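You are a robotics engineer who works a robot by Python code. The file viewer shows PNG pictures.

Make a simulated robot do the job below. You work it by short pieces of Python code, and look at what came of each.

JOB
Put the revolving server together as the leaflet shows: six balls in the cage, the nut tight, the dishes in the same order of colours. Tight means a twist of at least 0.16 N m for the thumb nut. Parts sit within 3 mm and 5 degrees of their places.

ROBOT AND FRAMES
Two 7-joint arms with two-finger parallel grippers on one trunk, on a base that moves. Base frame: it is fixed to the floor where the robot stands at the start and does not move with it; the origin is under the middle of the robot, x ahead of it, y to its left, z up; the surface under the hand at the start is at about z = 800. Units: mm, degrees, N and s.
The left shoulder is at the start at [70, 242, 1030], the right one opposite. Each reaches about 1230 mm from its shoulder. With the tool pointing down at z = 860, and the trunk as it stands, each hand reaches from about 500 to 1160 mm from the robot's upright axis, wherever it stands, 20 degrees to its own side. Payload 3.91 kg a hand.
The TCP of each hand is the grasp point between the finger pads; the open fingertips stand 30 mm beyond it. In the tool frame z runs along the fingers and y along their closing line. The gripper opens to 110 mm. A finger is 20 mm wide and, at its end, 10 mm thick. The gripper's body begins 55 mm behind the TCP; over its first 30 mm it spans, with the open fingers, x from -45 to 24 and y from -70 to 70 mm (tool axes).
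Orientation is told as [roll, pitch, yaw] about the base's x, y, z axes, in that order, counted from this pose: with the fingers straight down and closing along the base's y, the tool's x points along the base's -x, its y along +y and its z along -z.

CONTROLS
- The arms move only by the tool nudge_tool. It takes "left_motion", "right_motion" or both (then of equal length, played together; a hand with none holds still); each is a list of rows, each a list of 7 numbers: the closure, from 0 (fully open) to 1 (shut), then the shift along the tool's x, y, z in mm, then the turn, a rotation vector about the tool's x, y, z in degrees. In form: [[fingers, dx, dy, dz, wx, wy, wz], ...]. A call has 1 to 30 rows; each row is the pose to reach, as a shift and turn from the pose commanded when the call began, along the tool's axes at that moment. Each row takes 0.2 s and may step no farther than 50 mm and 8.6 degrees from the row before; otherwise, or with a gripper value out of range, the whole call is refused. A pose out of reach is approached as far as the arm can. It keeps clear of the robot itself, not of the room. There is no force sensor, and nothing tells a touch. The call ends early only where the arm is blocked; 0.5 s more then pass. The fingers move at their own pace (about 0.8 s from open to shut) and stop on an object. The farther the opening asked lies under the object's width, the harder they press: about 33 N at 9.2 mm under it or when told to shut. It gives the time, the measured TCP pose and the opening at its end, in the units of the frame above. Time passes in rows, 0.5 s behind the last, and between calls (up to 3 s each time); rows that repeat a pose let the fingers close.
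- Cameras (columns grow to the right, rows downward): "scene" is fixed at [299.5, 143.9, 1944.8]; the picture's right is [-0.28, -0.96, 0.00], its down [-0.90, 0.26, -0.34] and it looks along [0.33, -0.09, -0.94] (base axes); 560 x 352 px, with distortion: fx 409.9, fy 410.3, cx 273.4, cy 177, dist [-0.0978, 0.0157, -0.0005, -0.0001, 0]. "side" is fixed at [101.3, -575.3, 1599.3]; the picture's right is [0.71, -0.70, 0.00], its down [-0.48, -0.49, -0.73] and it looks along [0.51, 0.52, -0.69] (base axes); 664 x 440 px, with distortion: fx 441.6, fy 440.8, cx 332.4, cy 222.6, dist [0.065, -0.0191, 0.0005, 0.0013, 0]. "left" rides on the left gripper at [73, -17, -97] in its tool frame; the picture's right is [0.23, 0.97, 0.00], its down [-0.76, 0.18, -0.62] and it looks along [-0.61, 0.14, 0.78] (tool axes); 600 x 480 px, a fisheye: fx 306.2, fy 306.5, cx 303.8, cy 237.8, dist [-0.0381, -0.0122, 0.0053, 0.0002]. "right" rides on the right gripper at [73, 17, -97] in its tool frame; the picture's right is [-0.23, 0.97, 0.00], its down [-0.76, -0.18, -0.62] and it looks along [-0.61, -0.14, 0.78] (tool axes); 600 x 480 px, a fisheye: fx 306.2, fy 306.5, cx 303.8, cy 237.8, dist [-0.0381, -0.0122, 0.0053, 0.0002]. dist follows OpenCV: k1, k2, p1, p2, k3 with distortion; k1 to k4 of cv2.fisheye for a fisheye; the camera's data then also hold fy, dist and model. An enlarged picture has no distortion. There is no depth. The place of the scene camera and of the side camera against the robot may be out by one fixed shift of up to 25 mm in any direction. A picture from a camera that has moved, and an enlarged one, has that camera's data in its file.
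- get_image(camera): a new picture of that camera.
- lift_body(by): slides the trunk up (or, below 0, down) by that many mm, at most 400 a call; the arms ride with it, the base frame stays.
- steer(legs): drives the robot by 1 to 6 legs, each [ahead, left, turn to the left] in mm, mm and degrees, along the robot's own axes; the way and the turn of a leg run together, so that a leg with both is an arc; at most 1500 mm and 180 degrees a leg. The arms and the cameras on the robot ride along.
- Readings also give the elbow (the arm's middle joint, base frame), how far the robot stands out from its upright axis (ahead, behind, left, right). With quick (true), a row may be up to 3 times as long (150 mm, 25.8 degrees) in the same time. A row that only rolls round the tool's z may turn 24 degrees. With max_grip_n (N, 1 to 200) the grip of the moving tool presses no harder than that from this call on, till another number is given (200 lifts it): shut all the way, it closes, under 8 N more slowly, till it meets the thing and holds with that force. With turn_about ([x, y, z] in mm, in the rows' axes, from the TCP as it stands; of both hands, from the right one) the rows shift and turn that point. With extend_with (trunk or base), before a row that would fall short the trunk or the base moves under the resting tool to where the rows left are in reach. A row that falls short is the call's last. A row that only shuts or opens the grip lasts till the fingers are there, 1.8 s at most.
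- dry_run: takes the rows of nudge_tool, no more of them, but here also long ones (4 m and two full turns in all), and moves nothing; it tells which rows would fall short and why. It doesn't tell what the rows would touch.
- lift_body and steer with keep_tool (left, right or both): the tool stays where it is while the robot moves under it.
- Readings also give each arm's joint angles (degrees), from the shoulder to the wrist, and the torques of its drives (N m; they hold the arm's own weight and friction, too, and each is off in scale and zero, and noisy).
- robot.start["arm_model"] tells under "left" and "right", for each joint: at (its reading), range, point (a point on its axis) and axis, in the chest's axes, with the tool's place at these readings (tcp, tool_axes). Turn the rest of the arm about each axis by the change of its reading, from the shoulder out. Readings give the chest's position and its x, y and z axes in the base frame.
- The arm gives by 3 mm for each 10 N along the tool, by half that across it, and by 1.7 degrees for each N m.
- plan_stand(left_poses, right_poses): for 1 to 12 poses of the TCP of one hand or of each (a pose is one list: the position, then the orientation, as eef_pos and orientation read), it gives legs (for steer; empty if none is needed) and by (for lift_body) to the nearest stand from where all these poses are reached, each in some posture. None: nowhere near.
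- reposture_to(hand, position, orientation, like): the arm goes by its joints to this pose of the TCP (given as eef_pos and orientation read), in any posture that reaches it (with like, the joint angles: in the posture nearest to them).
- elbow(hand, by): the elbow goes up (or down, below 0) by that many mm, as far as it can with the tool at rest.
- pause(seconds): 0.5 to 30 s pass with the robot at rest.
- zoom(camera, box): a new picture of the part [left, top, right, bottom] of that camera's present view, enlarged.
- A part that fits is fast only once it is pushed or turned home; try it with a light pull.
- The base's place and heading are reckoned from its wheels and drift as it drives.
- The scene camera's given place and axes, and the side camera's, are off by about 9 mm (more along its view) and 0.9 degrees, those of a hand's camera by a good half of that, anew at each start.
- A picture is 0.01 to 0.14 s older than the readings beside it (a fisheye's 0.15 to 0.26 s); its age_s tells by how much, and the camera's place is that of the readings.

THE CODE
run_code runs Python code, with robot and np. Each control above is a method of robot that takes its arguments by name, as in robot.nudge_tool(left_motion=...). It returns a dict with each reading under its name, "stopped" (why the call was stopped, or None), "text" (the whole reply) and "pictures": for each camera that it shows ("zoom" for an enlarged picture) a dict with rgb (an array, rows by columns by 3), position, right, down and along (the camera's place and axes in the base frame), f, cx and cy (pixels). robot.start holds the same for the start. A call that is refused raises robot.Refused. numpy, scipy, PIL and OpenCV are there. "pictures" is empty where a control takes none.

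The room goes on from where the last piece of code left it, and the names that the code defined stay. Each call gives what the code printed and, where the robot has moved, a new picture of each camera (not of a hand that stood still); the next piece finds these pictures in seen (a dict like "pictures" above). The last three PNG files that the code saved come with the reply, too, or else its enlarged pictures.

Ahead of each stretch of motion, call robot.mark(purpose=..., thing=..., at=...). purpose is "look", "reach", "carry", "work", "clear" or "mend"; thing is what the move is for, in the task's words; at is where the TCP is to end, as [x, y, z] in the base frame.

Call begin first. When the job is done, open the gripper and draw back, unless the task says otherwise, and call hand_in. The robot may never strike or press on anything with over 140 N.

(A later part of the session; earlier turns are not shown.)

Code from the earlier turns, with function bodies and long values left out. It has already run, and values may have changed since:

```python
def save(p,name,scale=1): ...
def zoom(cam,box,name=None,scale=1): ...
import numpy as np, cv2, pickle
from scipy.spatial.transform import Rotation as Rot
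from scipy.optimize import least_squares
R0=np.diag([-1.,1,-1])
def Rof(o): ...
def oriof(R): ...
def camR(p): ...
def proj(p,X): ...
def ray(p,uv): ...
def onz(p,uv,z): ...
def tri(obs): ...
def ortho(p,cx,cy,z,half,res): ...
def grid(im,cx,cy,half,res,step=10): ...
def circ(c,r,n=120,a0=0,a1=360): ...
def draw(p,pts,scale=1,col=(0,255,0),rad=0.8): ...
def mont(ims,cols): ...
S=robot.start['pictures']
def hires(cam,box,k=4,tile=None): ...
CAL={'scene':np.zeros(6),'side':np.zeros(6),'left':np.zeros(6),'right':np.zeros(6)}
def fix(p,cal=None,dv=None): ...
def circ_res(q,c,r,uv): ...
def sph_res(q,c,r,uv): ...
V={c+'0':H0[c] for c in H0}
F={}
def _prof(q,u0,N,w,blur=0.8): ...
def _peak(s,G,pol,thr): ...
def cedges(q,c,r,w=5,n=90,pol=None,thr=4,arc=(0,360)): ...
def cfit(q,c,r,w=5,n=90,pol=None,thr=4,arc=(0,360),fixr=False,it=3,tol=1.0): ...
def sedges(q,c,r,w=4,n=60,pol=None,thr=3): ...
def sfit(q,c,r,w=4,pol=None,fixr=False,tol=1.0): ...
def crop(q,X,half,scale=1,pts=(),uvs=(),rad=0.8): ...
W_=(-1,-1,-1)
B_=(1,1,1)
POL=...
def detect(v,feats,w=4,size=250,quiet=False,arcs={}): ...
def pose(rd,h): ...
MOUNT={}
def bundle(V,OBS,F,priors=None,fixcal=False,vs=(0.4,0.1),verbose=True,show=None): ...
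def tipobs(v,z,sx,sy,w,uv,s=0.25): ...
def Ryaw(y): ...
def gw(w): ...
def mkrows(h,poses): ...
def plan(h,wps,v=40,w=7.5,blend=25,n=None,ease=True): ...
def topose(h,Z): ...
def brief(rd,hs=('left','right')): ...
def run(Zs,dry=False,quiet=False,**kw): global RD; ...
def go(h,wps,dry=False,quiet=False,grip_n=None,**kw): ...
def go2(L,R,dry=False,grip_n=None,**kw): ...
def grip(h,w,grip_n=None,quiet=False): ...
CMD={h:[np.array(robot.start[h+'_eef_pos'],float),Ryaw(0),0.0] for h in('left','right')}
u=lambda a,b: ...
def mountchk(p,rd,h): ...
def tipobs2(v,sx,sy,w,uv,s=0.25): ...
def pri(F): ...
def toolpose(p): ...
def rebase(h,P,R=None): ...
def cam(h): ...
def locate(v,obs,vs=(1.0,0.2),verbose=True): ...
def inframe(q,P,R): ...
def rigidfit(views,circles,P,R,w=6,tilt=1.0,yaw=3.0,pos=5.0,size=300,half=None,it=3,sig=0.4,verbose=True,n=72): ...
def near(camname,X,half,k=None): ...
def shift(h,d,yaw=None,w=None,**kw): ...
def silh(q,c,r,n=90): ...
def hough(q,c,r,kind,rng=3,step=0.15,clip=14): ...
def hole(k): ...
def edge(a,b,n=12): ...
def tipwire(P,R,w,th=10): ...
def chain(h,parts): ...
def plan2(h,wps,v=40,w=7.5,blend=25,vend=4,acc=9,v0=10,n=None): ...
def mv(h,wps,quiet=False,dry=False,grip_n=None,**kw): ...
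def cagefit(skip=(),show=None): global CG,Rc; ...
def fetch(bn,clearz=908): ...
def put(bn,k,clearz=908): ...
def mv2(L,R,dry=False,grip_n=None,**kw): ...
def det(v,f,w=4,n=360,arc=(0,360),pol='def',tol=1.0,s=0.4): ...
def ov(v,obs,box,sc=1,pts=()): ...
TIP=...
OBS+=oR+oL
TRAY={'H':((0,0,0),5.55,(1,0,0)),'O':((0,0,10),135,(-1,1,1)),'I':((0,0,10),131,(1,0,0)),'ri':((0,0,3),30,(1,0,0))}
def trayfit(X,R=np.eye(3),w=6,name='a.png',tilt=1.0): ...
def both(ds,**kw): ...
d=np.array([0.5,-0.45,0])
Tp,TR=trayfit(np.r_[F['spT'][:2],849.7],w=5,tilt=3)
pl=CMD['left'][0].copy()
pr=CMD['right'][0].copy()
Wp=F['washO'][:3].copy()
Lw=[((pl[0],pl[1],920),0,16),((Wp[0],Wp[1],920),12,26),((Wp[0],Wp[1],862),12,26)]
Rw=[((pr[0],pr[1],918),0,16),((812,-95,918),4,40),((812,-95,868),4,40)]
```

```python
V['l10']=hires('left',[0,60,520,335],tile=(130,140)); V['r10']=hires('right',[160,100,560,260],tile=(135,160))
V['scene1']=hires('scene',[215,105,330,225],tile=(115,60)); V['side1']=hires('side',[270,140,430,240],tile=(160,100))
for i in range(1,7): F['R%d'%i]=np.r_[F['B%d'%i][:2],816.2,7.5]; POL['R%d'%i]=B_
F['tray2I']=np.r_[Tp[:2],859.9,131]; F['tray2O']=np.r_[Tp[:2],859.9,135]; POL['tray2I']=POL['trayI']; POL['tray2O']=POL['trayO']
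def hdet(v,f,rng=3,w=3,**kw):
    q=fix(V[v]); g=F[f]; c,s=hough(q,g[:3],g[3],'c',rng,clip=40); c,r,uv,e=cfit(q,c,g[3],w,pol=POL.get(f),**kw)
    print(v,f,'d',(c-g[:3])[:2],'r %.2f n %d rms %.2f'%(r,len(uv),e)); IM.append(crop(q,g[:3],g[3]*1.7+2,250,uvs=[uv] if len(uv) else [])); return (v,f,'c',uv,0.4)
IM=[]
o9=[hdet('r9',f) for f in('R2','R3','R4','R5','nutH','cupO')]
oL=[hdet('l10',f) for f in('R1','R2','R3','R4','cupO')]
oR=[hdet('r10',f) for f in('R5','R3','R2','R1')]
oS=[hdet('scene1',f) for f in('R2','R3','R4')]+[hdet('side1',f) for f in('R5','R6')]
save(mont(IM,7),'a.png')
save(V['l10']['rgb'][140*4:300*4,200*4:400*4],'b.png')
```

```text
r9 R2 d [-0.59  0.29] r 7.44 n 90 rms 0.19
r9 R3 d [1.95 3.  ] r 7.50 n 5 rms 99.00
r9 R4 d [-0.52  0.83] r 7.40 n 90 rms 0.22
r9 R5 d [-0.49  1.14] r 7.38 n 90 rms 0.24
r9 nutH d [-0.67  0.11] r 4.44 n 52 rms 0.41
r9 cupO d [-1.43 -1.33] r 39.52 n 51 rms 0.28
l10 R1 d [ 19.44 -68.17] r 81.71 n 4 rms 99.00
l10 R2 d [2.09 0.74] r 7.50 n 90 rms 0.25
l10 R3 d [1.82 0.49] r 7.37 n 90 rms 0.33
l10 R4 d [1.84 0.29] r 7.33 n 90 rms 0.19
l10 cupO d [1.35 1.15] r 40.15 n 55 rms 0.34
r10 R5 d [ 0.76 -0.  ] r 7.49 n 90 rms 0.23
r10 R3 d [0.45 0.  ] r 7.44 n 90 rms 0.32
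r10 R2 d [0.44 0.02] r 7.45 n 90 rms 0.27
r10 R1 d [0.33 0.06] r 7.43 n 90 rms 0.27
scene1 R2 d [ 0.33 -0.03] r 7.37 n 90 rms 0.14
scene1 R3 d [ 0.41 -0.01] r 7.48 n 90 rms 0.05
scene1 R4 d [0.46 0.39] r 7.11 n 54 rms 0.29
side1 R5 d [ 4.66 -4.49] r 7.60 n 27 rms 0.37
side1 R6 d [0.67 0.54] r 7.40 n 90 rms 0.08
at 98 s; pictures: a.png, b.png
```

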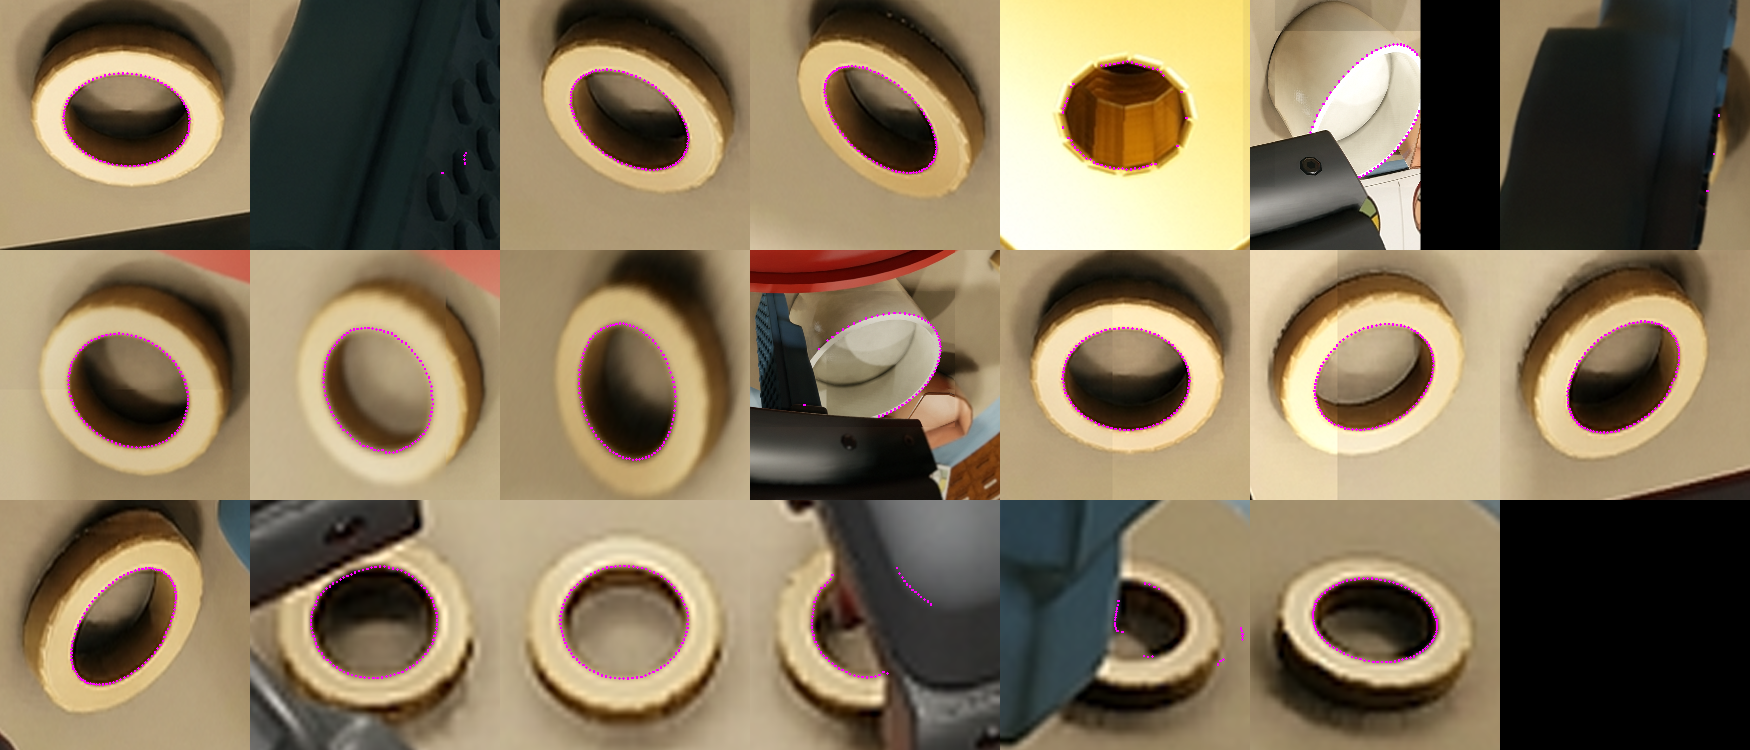

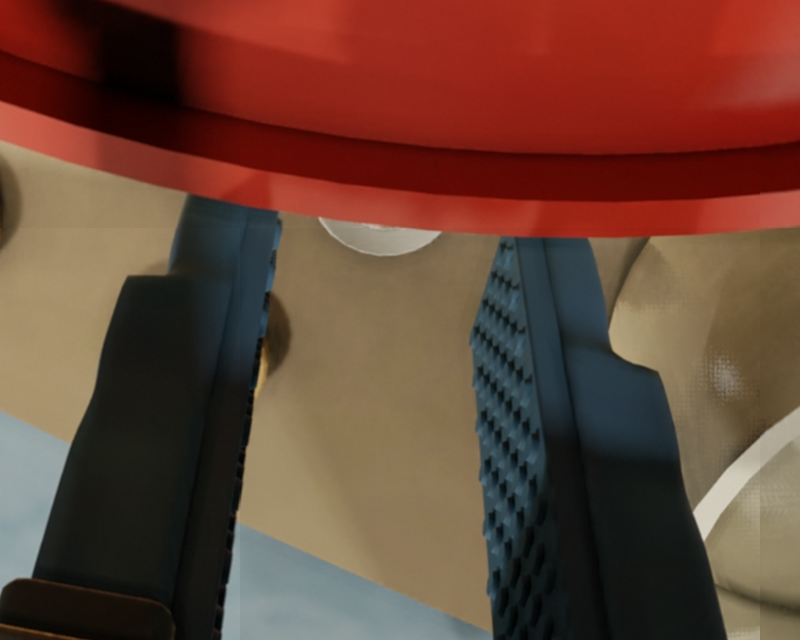

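```python
good=lambda os,bad:[o for o in os if o[1] not in bad]
new=good(o9,('R3','nutH'))+good(oL,('R1',))+oR+good(oS,('R4','R5'))
OBS+=new
pri1=pri
def pri(F):
    Rr=np.array([F['R%d'%i] for i in range(1,7)]); Bb=np.array([F['B%d'%i] for i in range(1,7)])
    return np.r_[pri1(F),(Rr[:,:2]-Bb[:,:2]).ravel()/0.2,(Rr[:,2]-Rr[:,2].mean())/0.03,(Rr[:,3]-Rr[:,3].mean())/0.03]
bundle(V,OBS+TIP,F,pri,vs=(0.8,0.12),show=['tip','base','spT','washO','R1','R2','R6','trayH','nutH','cupO','cage'])
IM=[]; ow=[hdet('l10','washO',1.5,arc=(-50,60),fixr=True)]
q=fix(V['l10']); PL,RL=toolpose(V['l10']); print(PL,oriof(RL),CMD['left'][0])
PR,RR=toolpose(V['r10']); print(PR,oriof(RR),CMD['right'][0])
save(crop(q,F['washO'][:3],25,700,pts=[circ(F['washO'][:3],9.9,60),circ(F['washO'][:3],5.3,40)]),'a.png')
```

```text
cost 76.49920981793447 prior 21.124333786575907
scene [12.85  1.26  8.95  0.27 -0.19 -0.2 ] +- [2.06 2.43 1.05 0.11 0.09 0.06]
side [ 3.9  14.02 -5.78 -0.82  0.18 -0.02] +- [1.71 1.72 1.06 0.08 0.08 0.06]
left [ 1.74 -2.48 -4.45  0.27  0.25  0.42] +- [0.26 0.36 0.59 0.09 0.08 0.07]
right [ 2.75  3.7   0.75  0.15 -0.38 -0.09] +- [0.19 0.33 0.6  0.07 0.07 0.06]
l10 [-0.8  -0.66 -0.32 -0.04  0.1  -0.01]
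l7 [-0.97  0.29 -1.14  0.05  0.02 -0.04]
left0 [-0.65 -0.07  0.36  0.03  0.07 -0.  ]
r1 [ 0.72 -0.39 -1.19 -0.02 -0.06 -0.05]
r10 [-0.04  0.07  0.12  0.1   0.03 -0.05]
r4 [-0.06 -0.15 -1.02 -0.01  0.04 -0.  ]
r5 [ 1.42  0.36  0.68  0.05 -0.1  -0.06]
r7 [ 0.54  0.79  1.28 -0.06  0.01 -0.02]
r9 [ 0.38  0.09  0.93 -0.03 -0.   -0.01]
right0 [-0.53 -0.3   0.3   0.   -0.03  0.06]
R1 [881.34  72.18 816.59   7.42] +- [0.46 0.36 0.71 0.03]
R2 [874.68  27.65 816.59   7.44] +- [0.44 0.33 0.71 0.02]
R6 [ 848.1  -150.32  816.59    7.42] +- [0.51 0.38 0.71 0.04]
base [695.13  40.35 823.92  80.87] +- [0.41 0.33 0.7  0.1 ]
cage [ 743.43 -259.61  817.69   67.93] +- [0.49 0.37 0.7  0.06]
cupO [837.73 164.19 863.65  40.03] +- [0.42 0.32 0.68 0.07]
nutH [823.73  43.76 825.18   4.09] +- [0.43 0.33 0.7  0.08]
spT [695.13  40.35 865.34   2.96] +- [0.41 0.33 0.69 0.02]
tip [ 9.78  0.89 30.04] +- [0.08 0.13 0.39]
trayH [664.81 316.56 833.88   5.57] +- [0.48 0.36 0.7  0.04]
washO [844.79  87.53 813.26   9.89] +- [0.64 0.51 0.96 0.12]
  big l7 tip 3.4
l10 washO d [0.41 0.15] r 9.89 n 86 rms 0.22
[843.72  87.31 860.98] [-0.17 -0.13 11.7 ] [844.64  87.39 862.  ]
[811.86 -94.4  869.04] [-0.15  0.21  4.02] [812. -95. 868.]
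at 98 s; pictures: a.png
```

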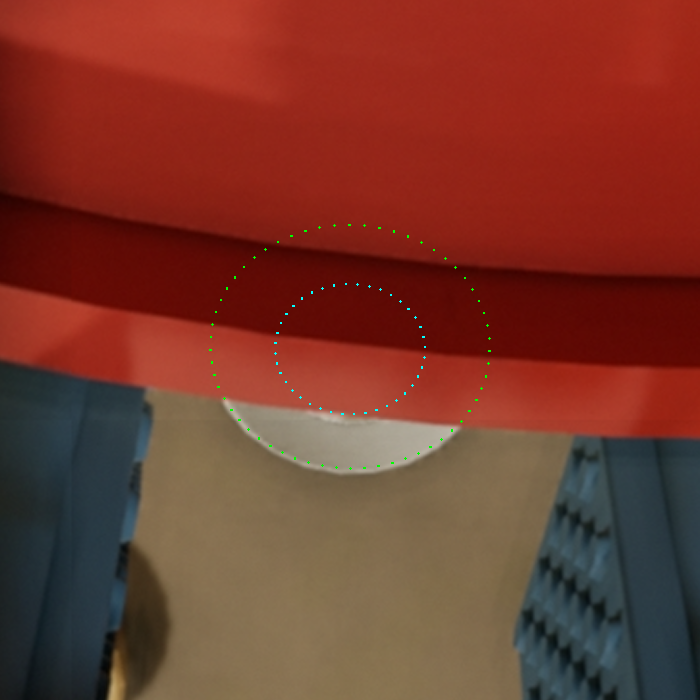

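```python
def poly(c,r,ang,n=12,m=8):
    a=np.radians(ang+15+30*np.arange(n+1)); Vv=np.stack([c[0]+r*np.cos(a),c[1]+r*np.sin(a),np.full(n+1,float(c[2]))],-1)
    t=(np.arange(m)+0.5)/m; t=0.12+0.76*t
    X=(Vv[:-1,None]*(1-t[None,:,None])+Vv[1:,None]*t[None,:,None]).reshape(-1,3)
    an=np.repeat(np.radians(ang+30+30*np.arange(n)),m); return X,np.stack([np.cos(an),np.sin(an),0*an],-1)
def nutfit(qs,c,ang,w=6,freez=False,r=14.75,size=450,it=4,half=22,verbose=True):
    """12-gon of the nut's top; ang is the direction of a flat's normal"""
    x=np.r_[np.array(c,float),ang]; x0=x.copy()
    for i in range(it):
        E=[]
        for q in qs:
            X,Nn=poly(x[:3],r,x[3]); u0=proj(q,X); T=proj(q,X+0.05*np.cross([0,0,1.],Nn))-u0; T/=np.linalg.norm(T,axis=1,keepdims=True)
            N=np.stack([T[:,1],-T[:,0]],-1); N*=np.sign(np.sum(N*(proj(q,X+0.05*Nn)-u0),1))[:,None]
            s,G=_prof(q,u0,N,w if i==0 else max(3,w/(i+1))); d,ok=_peak(s,G,(-1,-1,0),5); E.append((u0+d[:,None]*N,N,ok))
        def res(x):
            X,_=poly(x[:3],r,x[3]); return np.concatenate([np.sum((proj(q,X)-u)*N,1)[ok] for q,(u,N,ok) in zip(qs,E)]+[[(x[2]-x0[2])*(1 if freez else 300)]])
        x=least_squares(res,x,loss='cauchy',f_scale=2.0 if i<2 else 1.0).x
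    if verbose: print('nut',x,'med res %.2f'%np.median(np.abs(res(x))))
    return x,[crop(q,x[:3],half,size,pts=[poly(x[:3],r,x[3])[0],circ(x[:3],4.2,24)]) for q in qs]
x,ims=nutfit([fix(V['r5']),fix(V['r9'])],F['nutH'][:3],4,freez=True)
x2,i2=nutfit([fix(V['r10']),fix(V['side1']),fix(V['scene1'])],[812,-94.5,x[2]],4,w=8)
save(mont(ims+i2,3),'a.png')
```

```text
nut [823.5   43.64 825.49   4.91] med res 0.68
nut [811.77 -95.83 825.49   3.67] med res 0.20
at 98 s; pictures: a.png
```

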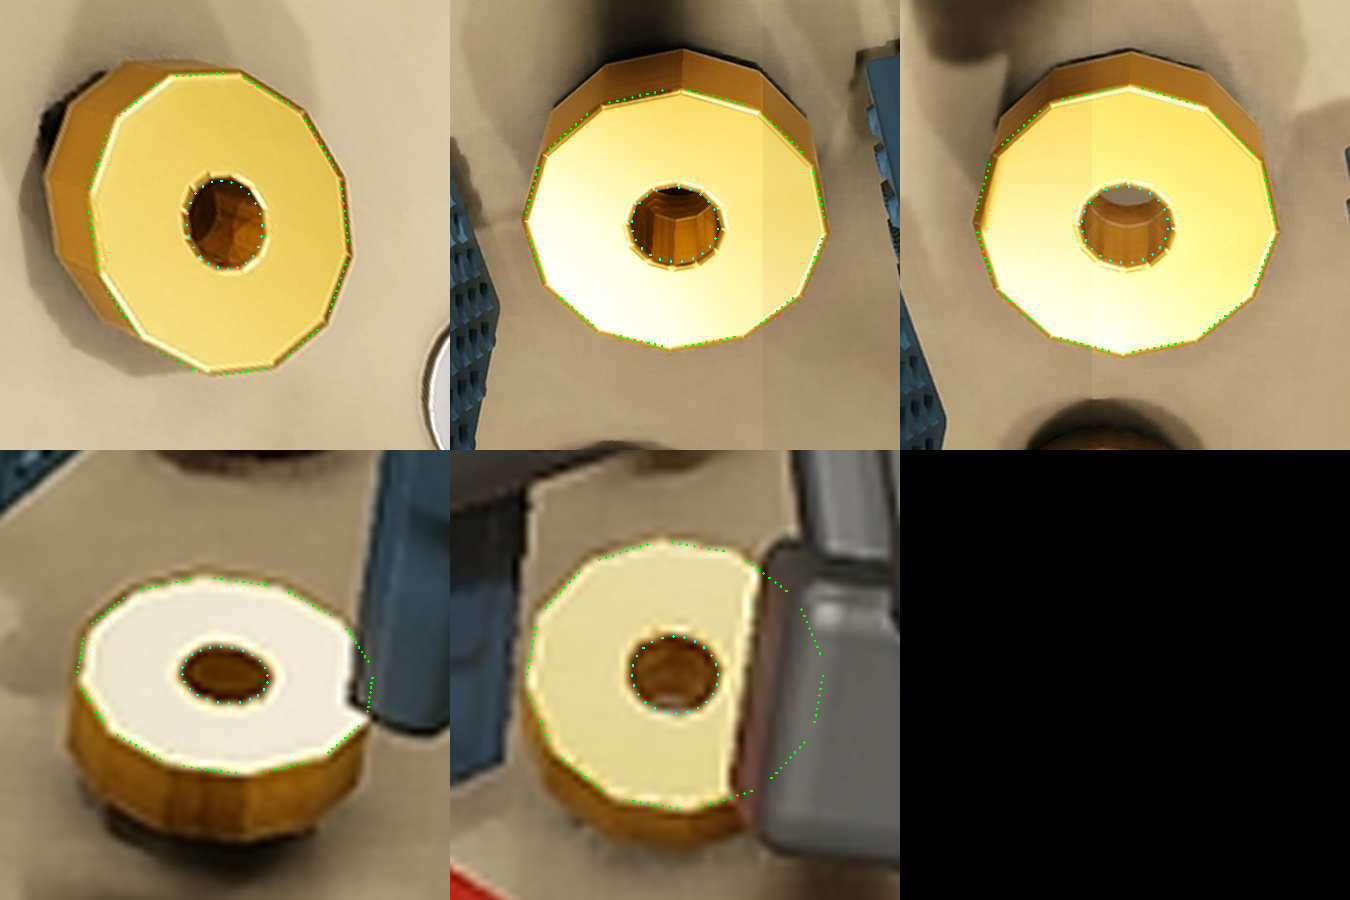

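```python
rebase('left',PL); rebase('right',PR)
mv2([((845.0,87.6,850),12,25),((845.0,87.6,840.7),12,25)],[((811.8,-95.8,858),3.8,37),((811.8,-95.8,848.6),3.8,36)],v=7,v0=4,acc=3,vend=1.5,blend=3)
V['l11']=hires('left',[0,60,520,335],tile=(130,140))
IM=[]; oL=[hdet('l11',f) for f in('R2','R3','R4','cupO')]; PL,RL=locate('l11',oL)
save(V['l11']['rgb'][140*4:300*4,200*4:400*4],'b.png'); save(mont(IM,4),'a.png')
save(near('scene',F['washO'][:3],35),'c.png')
```

```text
left t 100.4 pos [845.5  88.2 842. ] ori [0.0, 0.1, 12.1] w 25.7 err [0.5 0.6 1.3]
    q [92.4, 32.1, -91.8, 91.4, 91.5, -89.0, 71.3] tq [47.54, 1.87, 18.98, -4.03, 0.02, -0.06, -0.23]
right t 100.4 pos [812.5 -96.2 850. ] ori [-0.3, 0.0, 4.0] w 36.2 err [ 0.7 -0.4  1.4]
    q [86.4, 34.4, -82.9, 97.0, -93.0, 95.4, -121.7] tq [52.95, -0.74, 15.28, -0.67, 0.33, 0.15, -0.27]
l11 R2 d [3.53 0.49] r 7.53 n 90 rms 0.23
l11 R3 d [3.36 0.06] r 7.41 n 90 rms 0.31
l11 R4 d [ 3.31 -0.4 ] r 7.38 n 90 rms 0.21
l11 cupO d [3.31 2.46] r 40.59 n 46 rms 0.40
l11 dv [-2.2  -0.78 -1.09 -0.01  0.11  0.01] cost 9.9 tool [845.06  87.45 842.27] [ 0.01 -0.07 12.1 ]
at 100 s; pictures: scene, right, left, side, b.png, a.png, c.png
```

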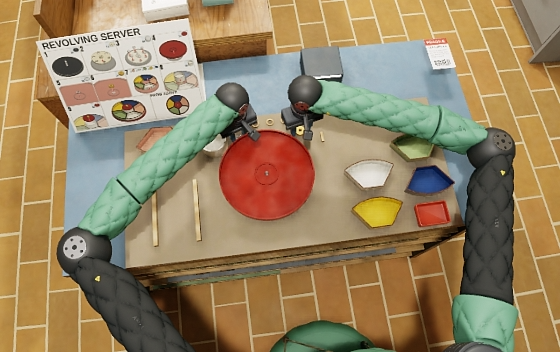

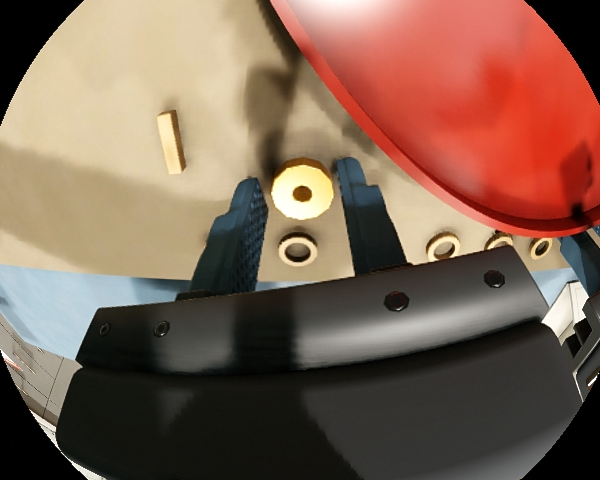

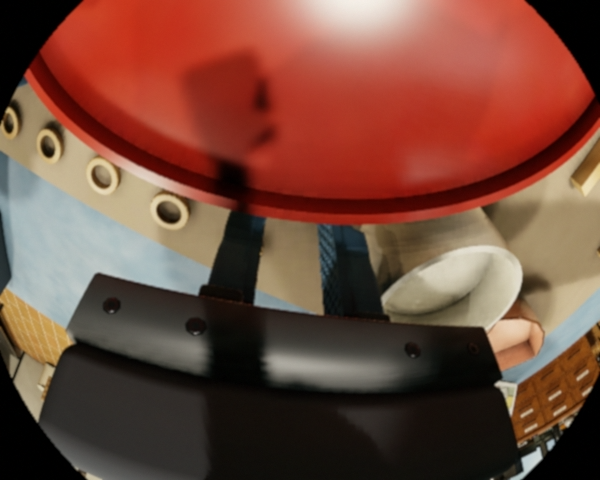

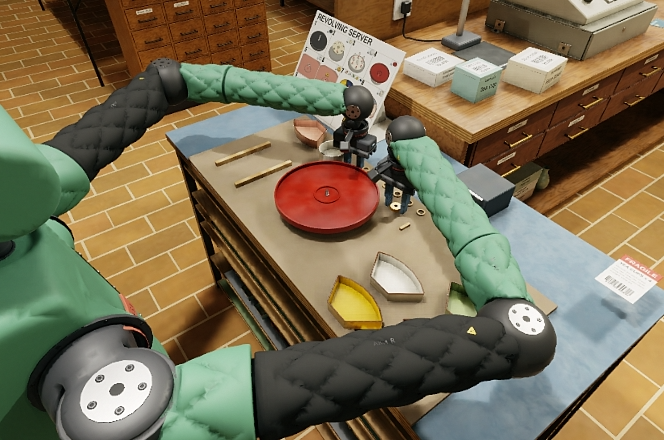

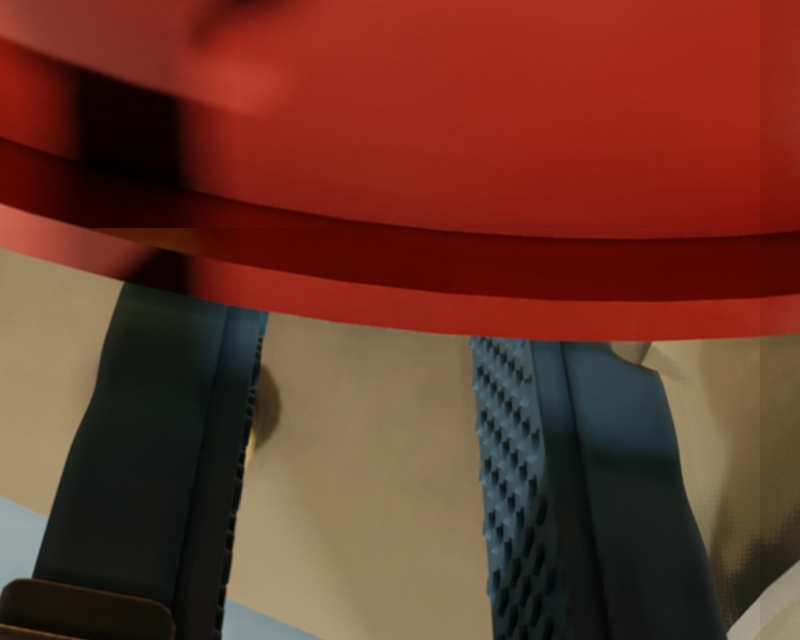

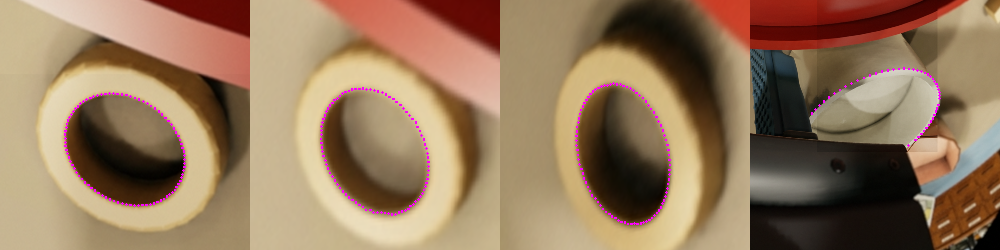

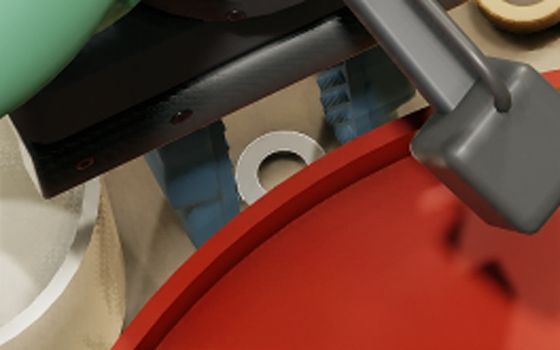

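```python
r=grip('left',0,grip_n=10)
save(near('scene',F['washO'][:3],35),'c.png')
def toolview(p):
    """hand picture expressed in a level frame at the TCP (x forward, z up at yaw 0)"""
    h=p['cam']; Rm,tm=MOUNT[h]; c=CAL[h]; q=dict(p)
    q['position']=R0@(tm+Rm@c[:3]); q['right'],q['down'],q['along']=(R0@Rm@Rot.from_rotvec(np.radians(c[3:])).as_matrix()).T
    return q
def tipzoom(h,half=55):
    u=proj(toolview({**S[h],'cam':h}),np.array([0,0,-24.])); z=zoom(h,np.round([u[0]-half,u[1]-half,u[0]+half,u[1]+half])); z['cam']=h; return z
z=tipzoom('right'); xn,ims=nutfit([toolview(z)],[0,0,-23.5],0,w=14,freez=True,size=600); save(ims[0],'a.png')
```

```text
left t 101.6 pos [845.6  88.1 842. ] ori [0.0, 0.1, 12.0] w 18.3 err [0.6 0.5 1.3]
    q [92.4, 32.1, -91.8, 91.4, 91.5, -89.1, 71.2] tq [46.94, 1.65, 19.15, -3.54, 0.12, 0.03, -0.18]
nut [  1.74   0.48 -25.37  -0.31] med res 0.82
at 102 s; pictures: scene, left, side, c.png, a.png
```

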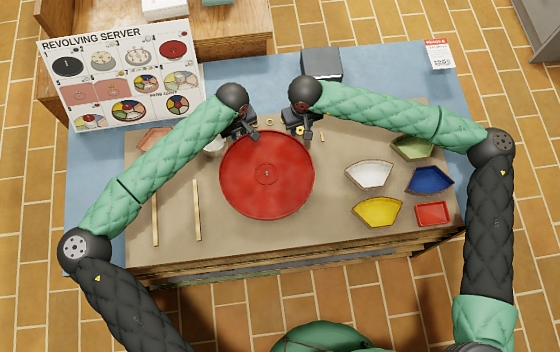

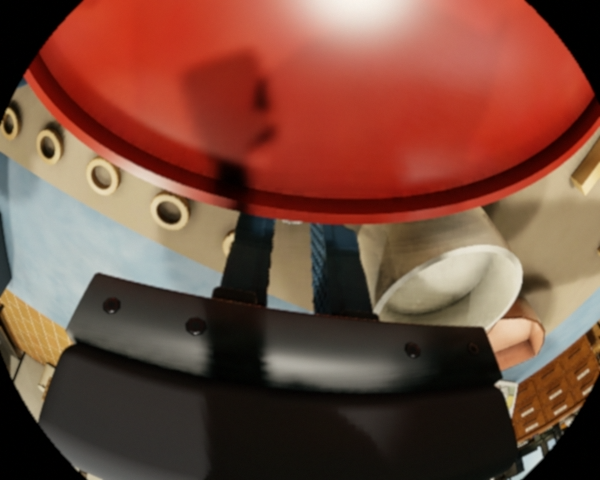

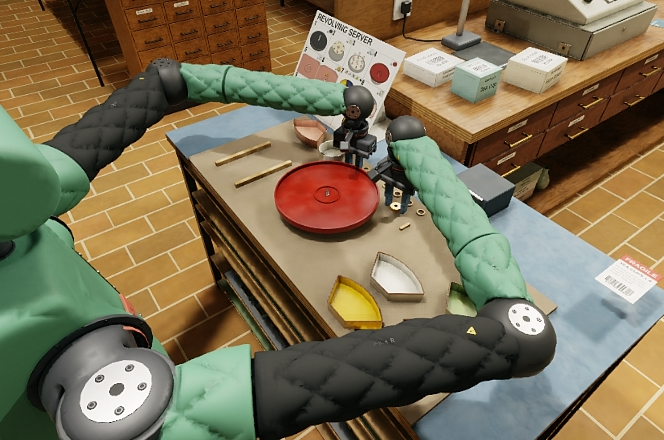

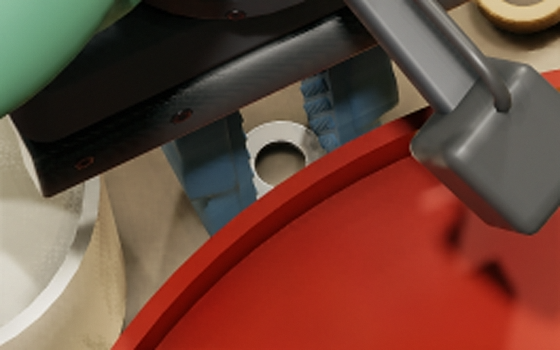

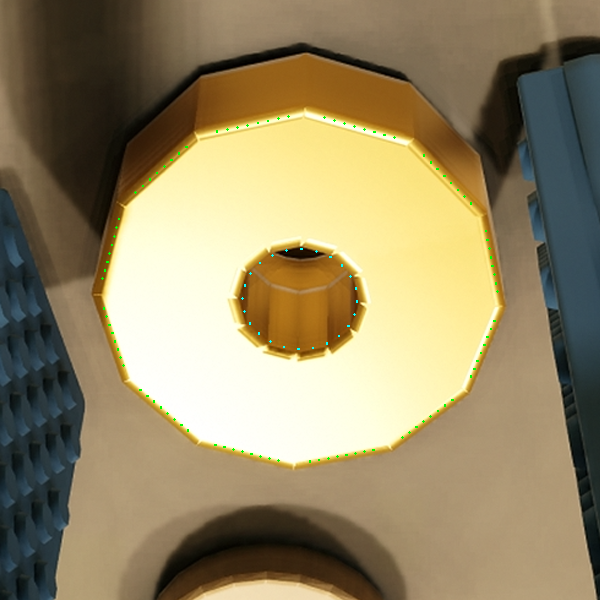

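```python
sp=F['spT'][:3].copy()
robot.mark(purpose='carry',thing='washer',at=[sp[0],sp[1],881])
p0=CMD['left'][0].copy()
mv('left',[((p0[0],p0[1],906),None,None)],v=22,v0=3,acc=6,vend=6)
z=tipzoom('left',45); save(z,'a.png',1.3); zW=z
save(near('side',[p0[0],p0[1],876],22),'b.png')
```

```text
left t 103.4 pos [845.1  88.1 905.2] ori [0.0, 0.1, 12.0] w 18.2 err [ 0.1  0.5 -0.8]
    q [96.1, 31.9, -90.1, 90.9, 94.7, -92.7, 71.1] tq [49.51, 1.36, 21.21, -4.34, 0.17, -0.08, -0.21]
at 103 s; pictures: scene, left, side, a.png, b.png
```

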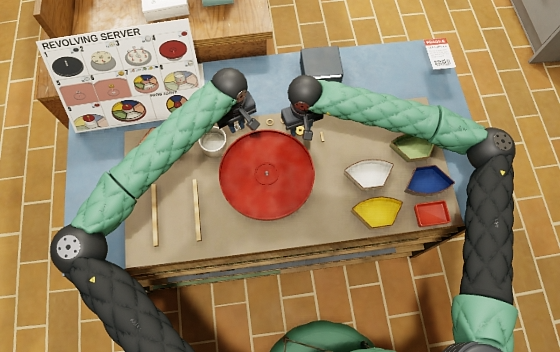

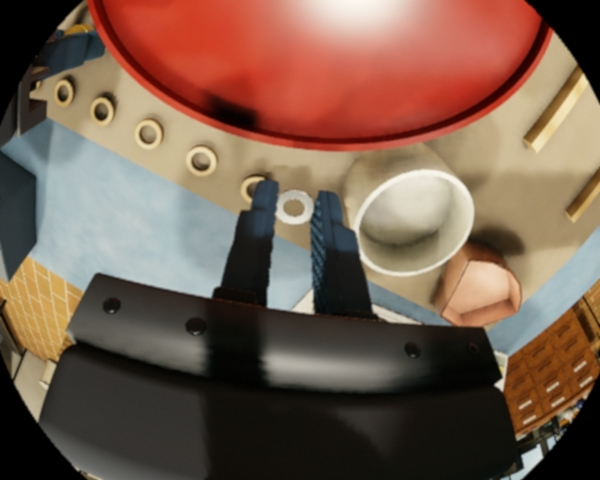

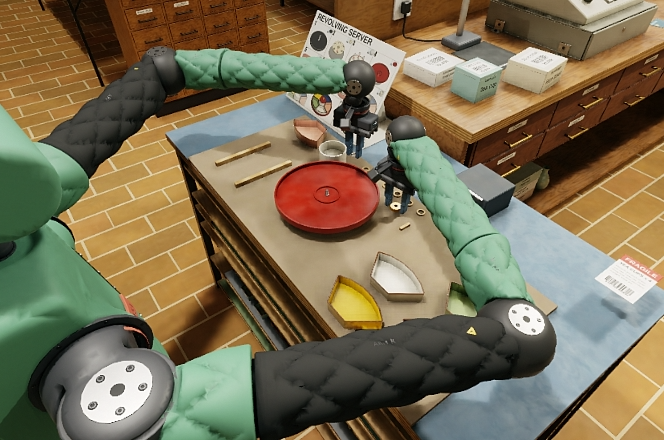

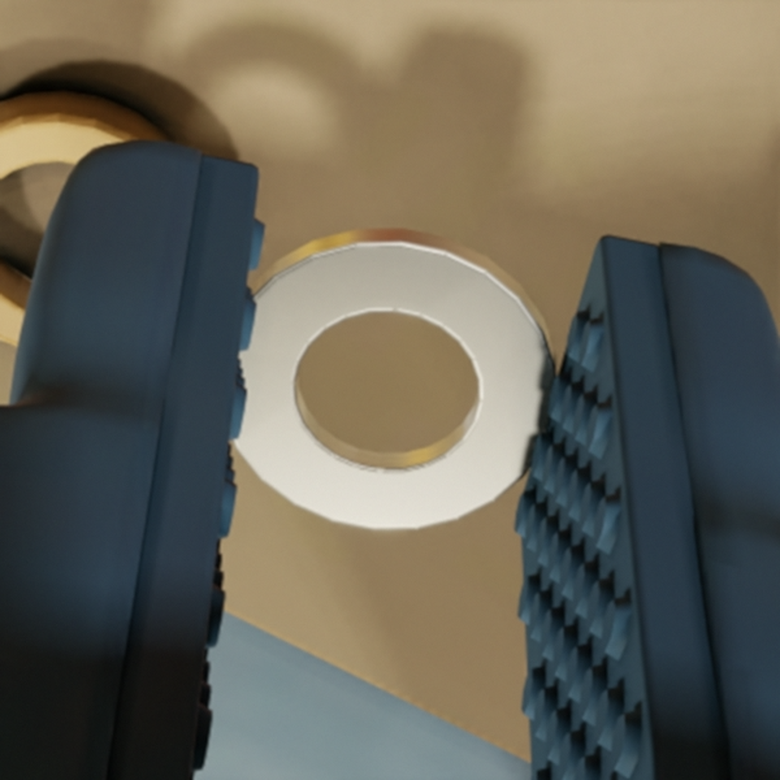

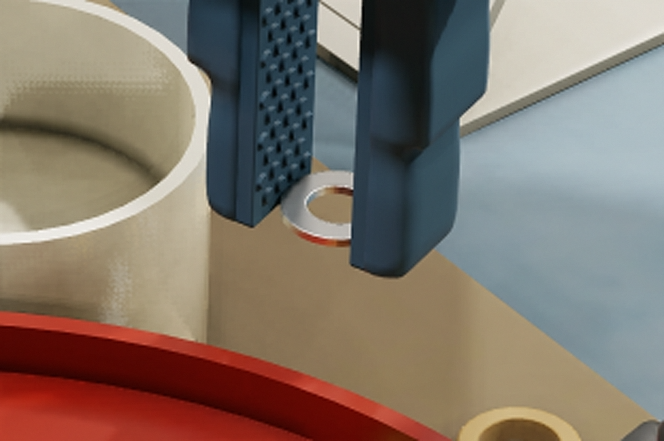

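```python
WASH={'i':((0,0,0),5.3,B_),'o':((0,0,0),9.9,W_)}
qW=toolview(zW)
c0=onz(qW,np.array([388/1.3,388/1.3]),-28.0); print(c0)
wc,wR,ims=rigidfit([qW],WASH,c0,np.eye(3),w=8,tilt=8,yaw=0.01,pos=3,size=600,half=16)
save(ims[0],'a.png')
off=Rot.from_euler('z',12,degrees=True).apply(wc); print(off)
mv('left',[((sp[0]-off[0],sp[1]-off[1],906),12,None),((sp[0]-off[0],sp[1]-off[1],900),12,None)],v=30,blend=5,vend=3)
z1=near('scene',sp,25); z2=near('side',sp+[0,0,3],22); z3=tipzoom('left',45)
save(mont([z1['rgb'],z2['rgb'],z3['rgb']],3),'b.png')
```

```text
[  1.65  -0.05 -28.  ]
  inliers 75 / 99 rms 0.49
P [ -0.21  -0.53 -24.72] rot [0.39 2.15 0.01]
[ -0.09  -0.56 -24.72]
left t 105.5 pos [695.3  40.1 901.9] ori [0.0, 0.1, 12.0] w 18.2 err [ 0.08 -0.81  1.9 ]
    q [96.6, 34.4, -89.6, 111.1, 96.0, -91.8, 88.7] tq [44.42, 1.14, 20.97, -4.99, 0.22, 0.04, -0.26]
at 106 s; pictures: scene, left, side, a.png, b.png
```

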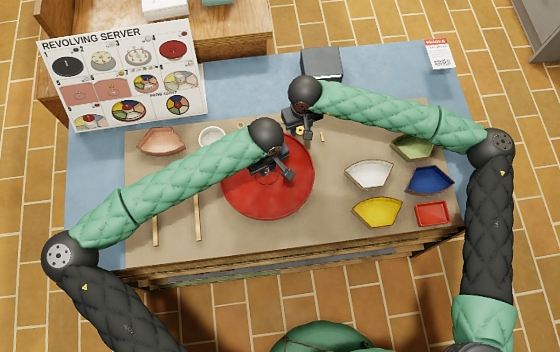

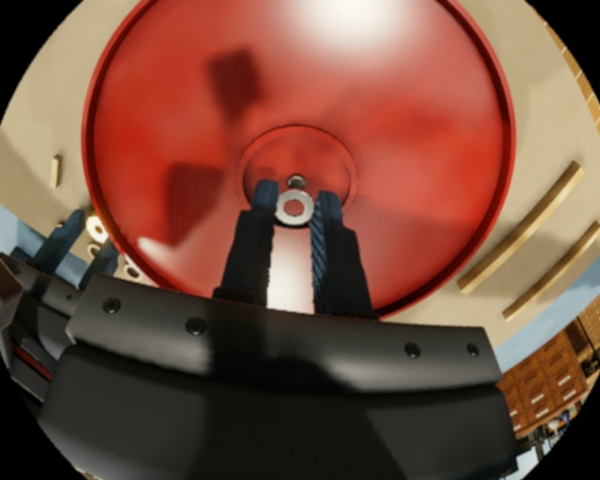

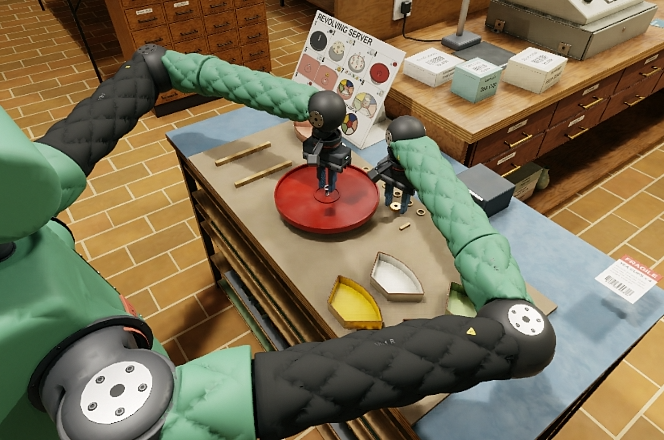

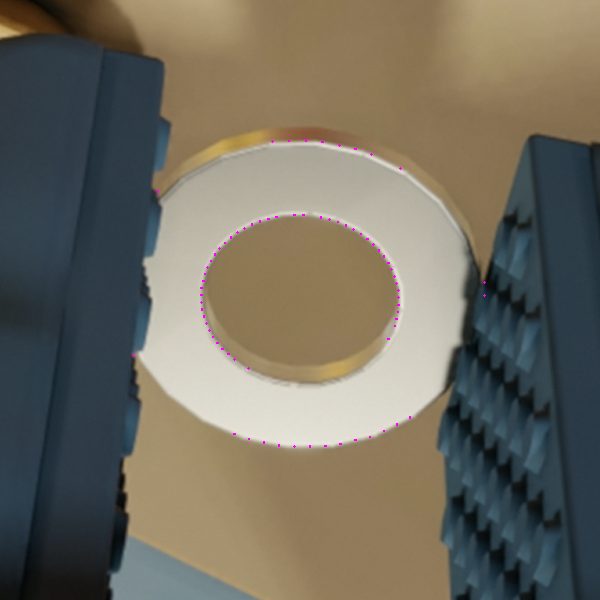

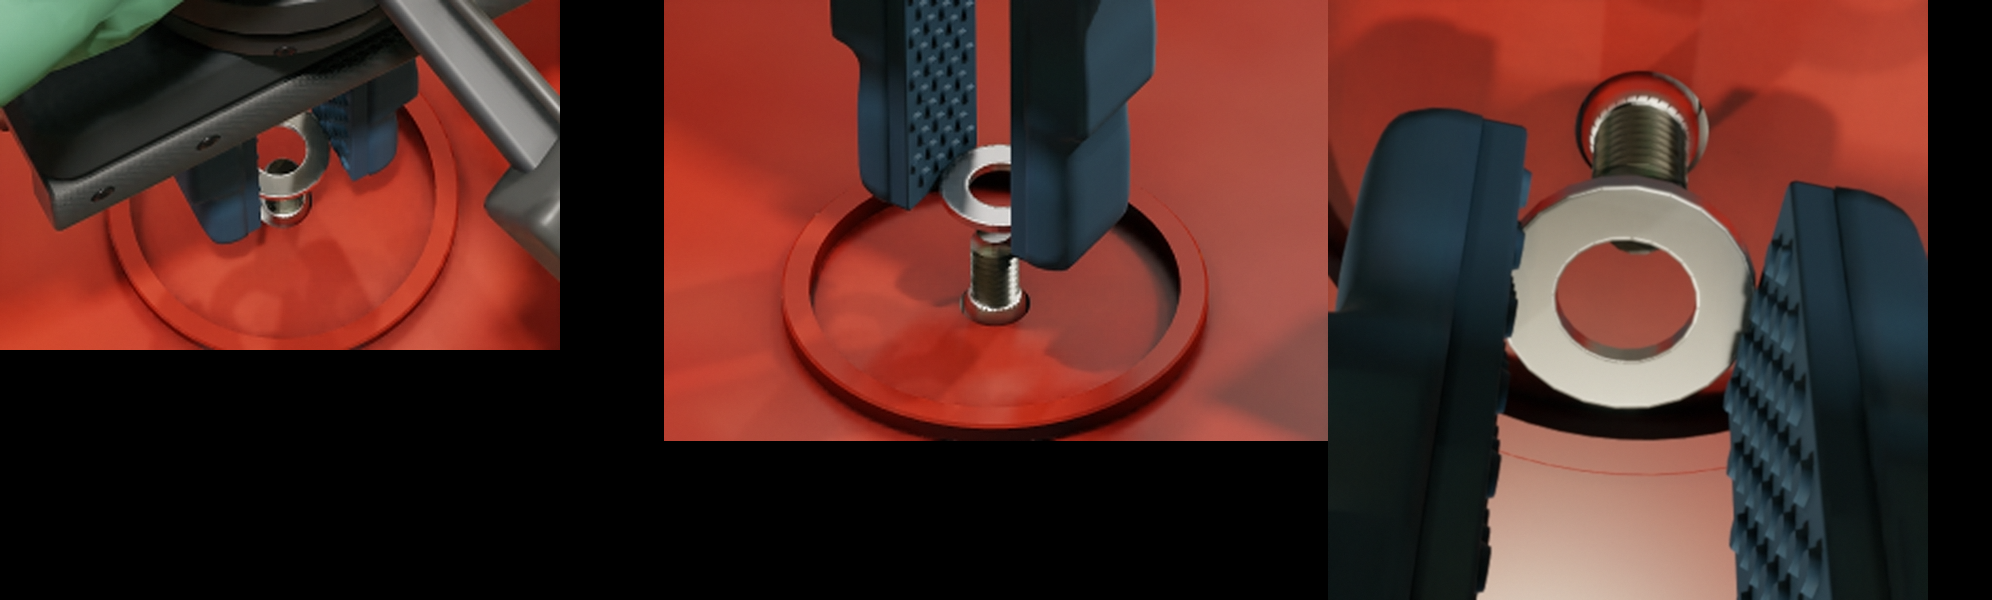

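```python
q1,q2=fix(z1),fix(z2)
X,e=tri([(q1,np.array([283.,150])),(q2,np.array([993-664.,184]))]); print(X,e)
Wc,WR,ims=rigidfit([q1,q2],[{'i':((0,0,0),5.3,None),'o':((0,0,0),9.9,None,(150,300))},{'i':((0,0,0),5.3,B_,(30,210)),'o':((0,0,0),9.9,W_,(30,230))}],X,np.eye(3),w=5,tilt=4,yaw=0.01,pos=3,size=600,half=20)
ims+=[crop(q,sp,20,600,pts=[Wc+circ([0,0,0],9.9,60)@WR.T,Wc+circ([0,0,0],5.3,40)@WR.T,circ(sp,2.96,30),circ(Tp,5.55,40)]) for q in(q1,q2)]
save(mont(ims,4),'a.png'); print(sp)
```

```text
[695.34  39.86 874.95] [0.41281478564532287, 0.4128147856454576]
  inliers 64 / 105 rms 0.61
  inliers 122 / 128 rms 0.32
P [696.93  40.23 873.56] rot [ 0.72 -0.63 -0.  ]
[695.13  40.35 865.34]
at 106 s; pictures: none, as the robot has not moved
```

View /workdir/runs/start0/a.png

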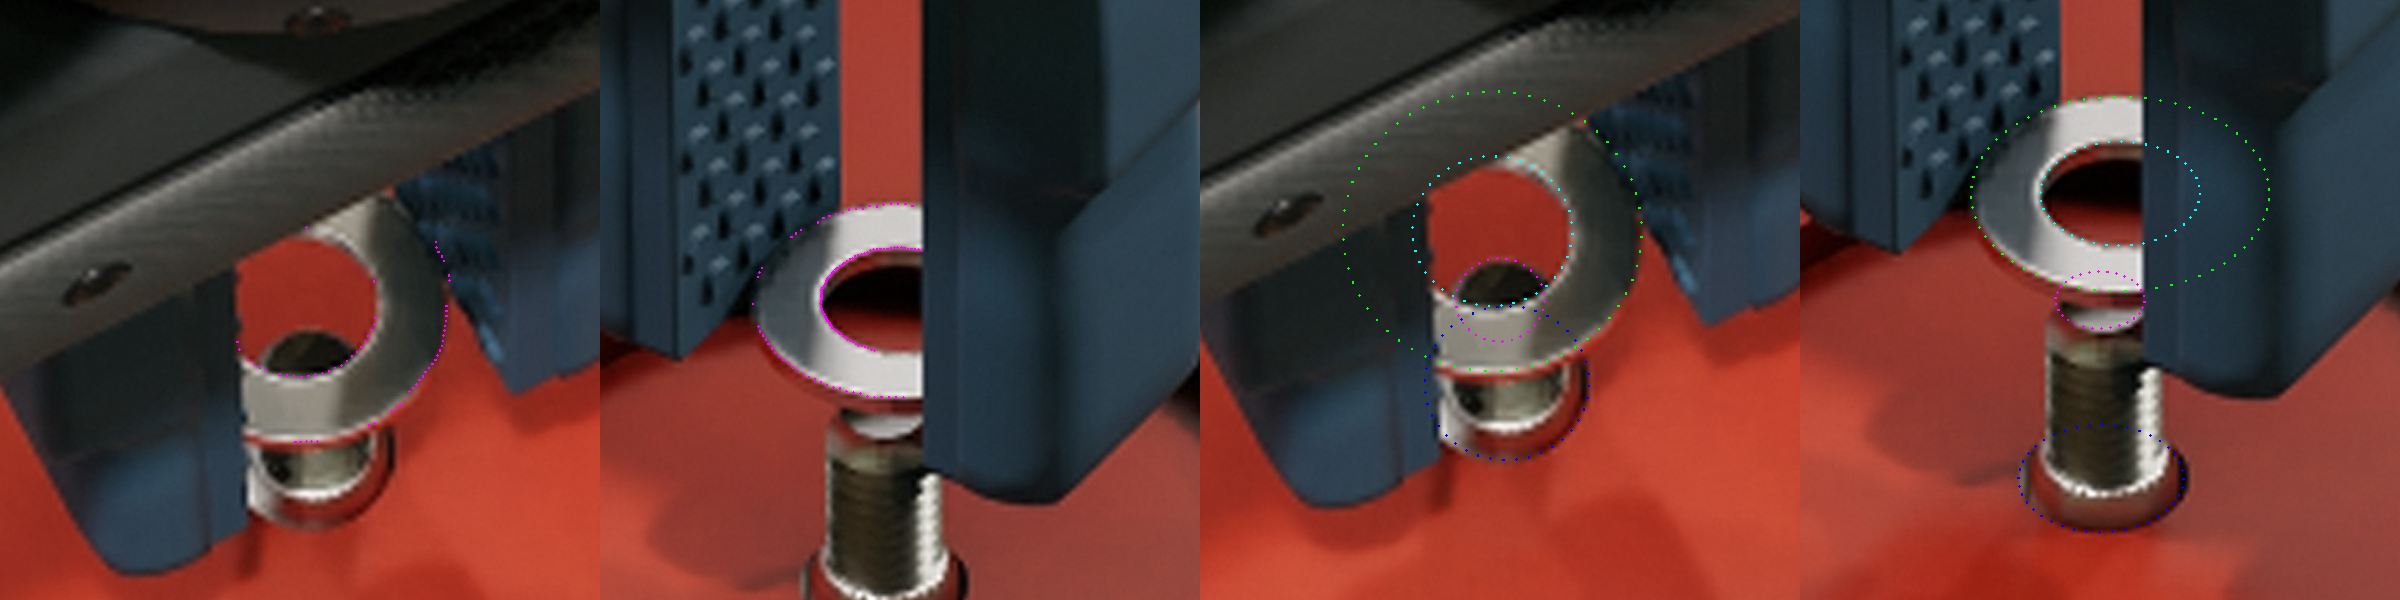

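```python
p0=CMD['left'][0].copy(); d=np.array([-1.6,0.05,0])
mv('left',[(p0+d+[0,0,-2],None,None),(p0+d+[0,0,-15],None,None)],v=5,v0=2.5,acc=2,vend=2,blend=1)
z1=near('scene',sp,25); z2=near('side',sp+[0,0,-5],22); z3=tipzoom('left',45)
q1,q2=fix(z1),fix(z2)
Wc,WR,ims=rigidfit([q1,q2],[{'o':((0,0,0),9.9,None,(150,300))},{'o':((0,0,0),9.9,W_,(60,230))}],Wc+d+[0,0,-15],np.eye(3),w=5,tilt=2,yaw=0.01,pos=2,size=600,half=20)
ims=[crop(q,sp-[0,0,5],20,600,pts=[Wc+circ([0,0,0],9.9,60)@WR.T,Wc+circ([0,0,0],5.2,40)@WR.T,circ(sp,2.96,30)]) for q in(q1,q2)]
save(mont(ims+[z3['rgb']],3),'b.png')
```

```text
left t 106.9 pos [694.1  41.1 885.1] ori [0.0, 0.2, 12.0] w 18.2 err [0.48 0.14 0.1 ]
    q [95.5, 34.6, -90.1, 111.4, 94.8, -91.0, 88.8] tq [44.33, 1.09, 20.41, -4.09, 0.17, 0.04, -0.27]
  inliers 43 / 63 rms 0.53
  inliers 37 / 45 rms 0.41
P [695.56  40.85 856.93] rot [1.86 1.96 0.03]
at 107 s; pictures: scene, left, side, b.png
```

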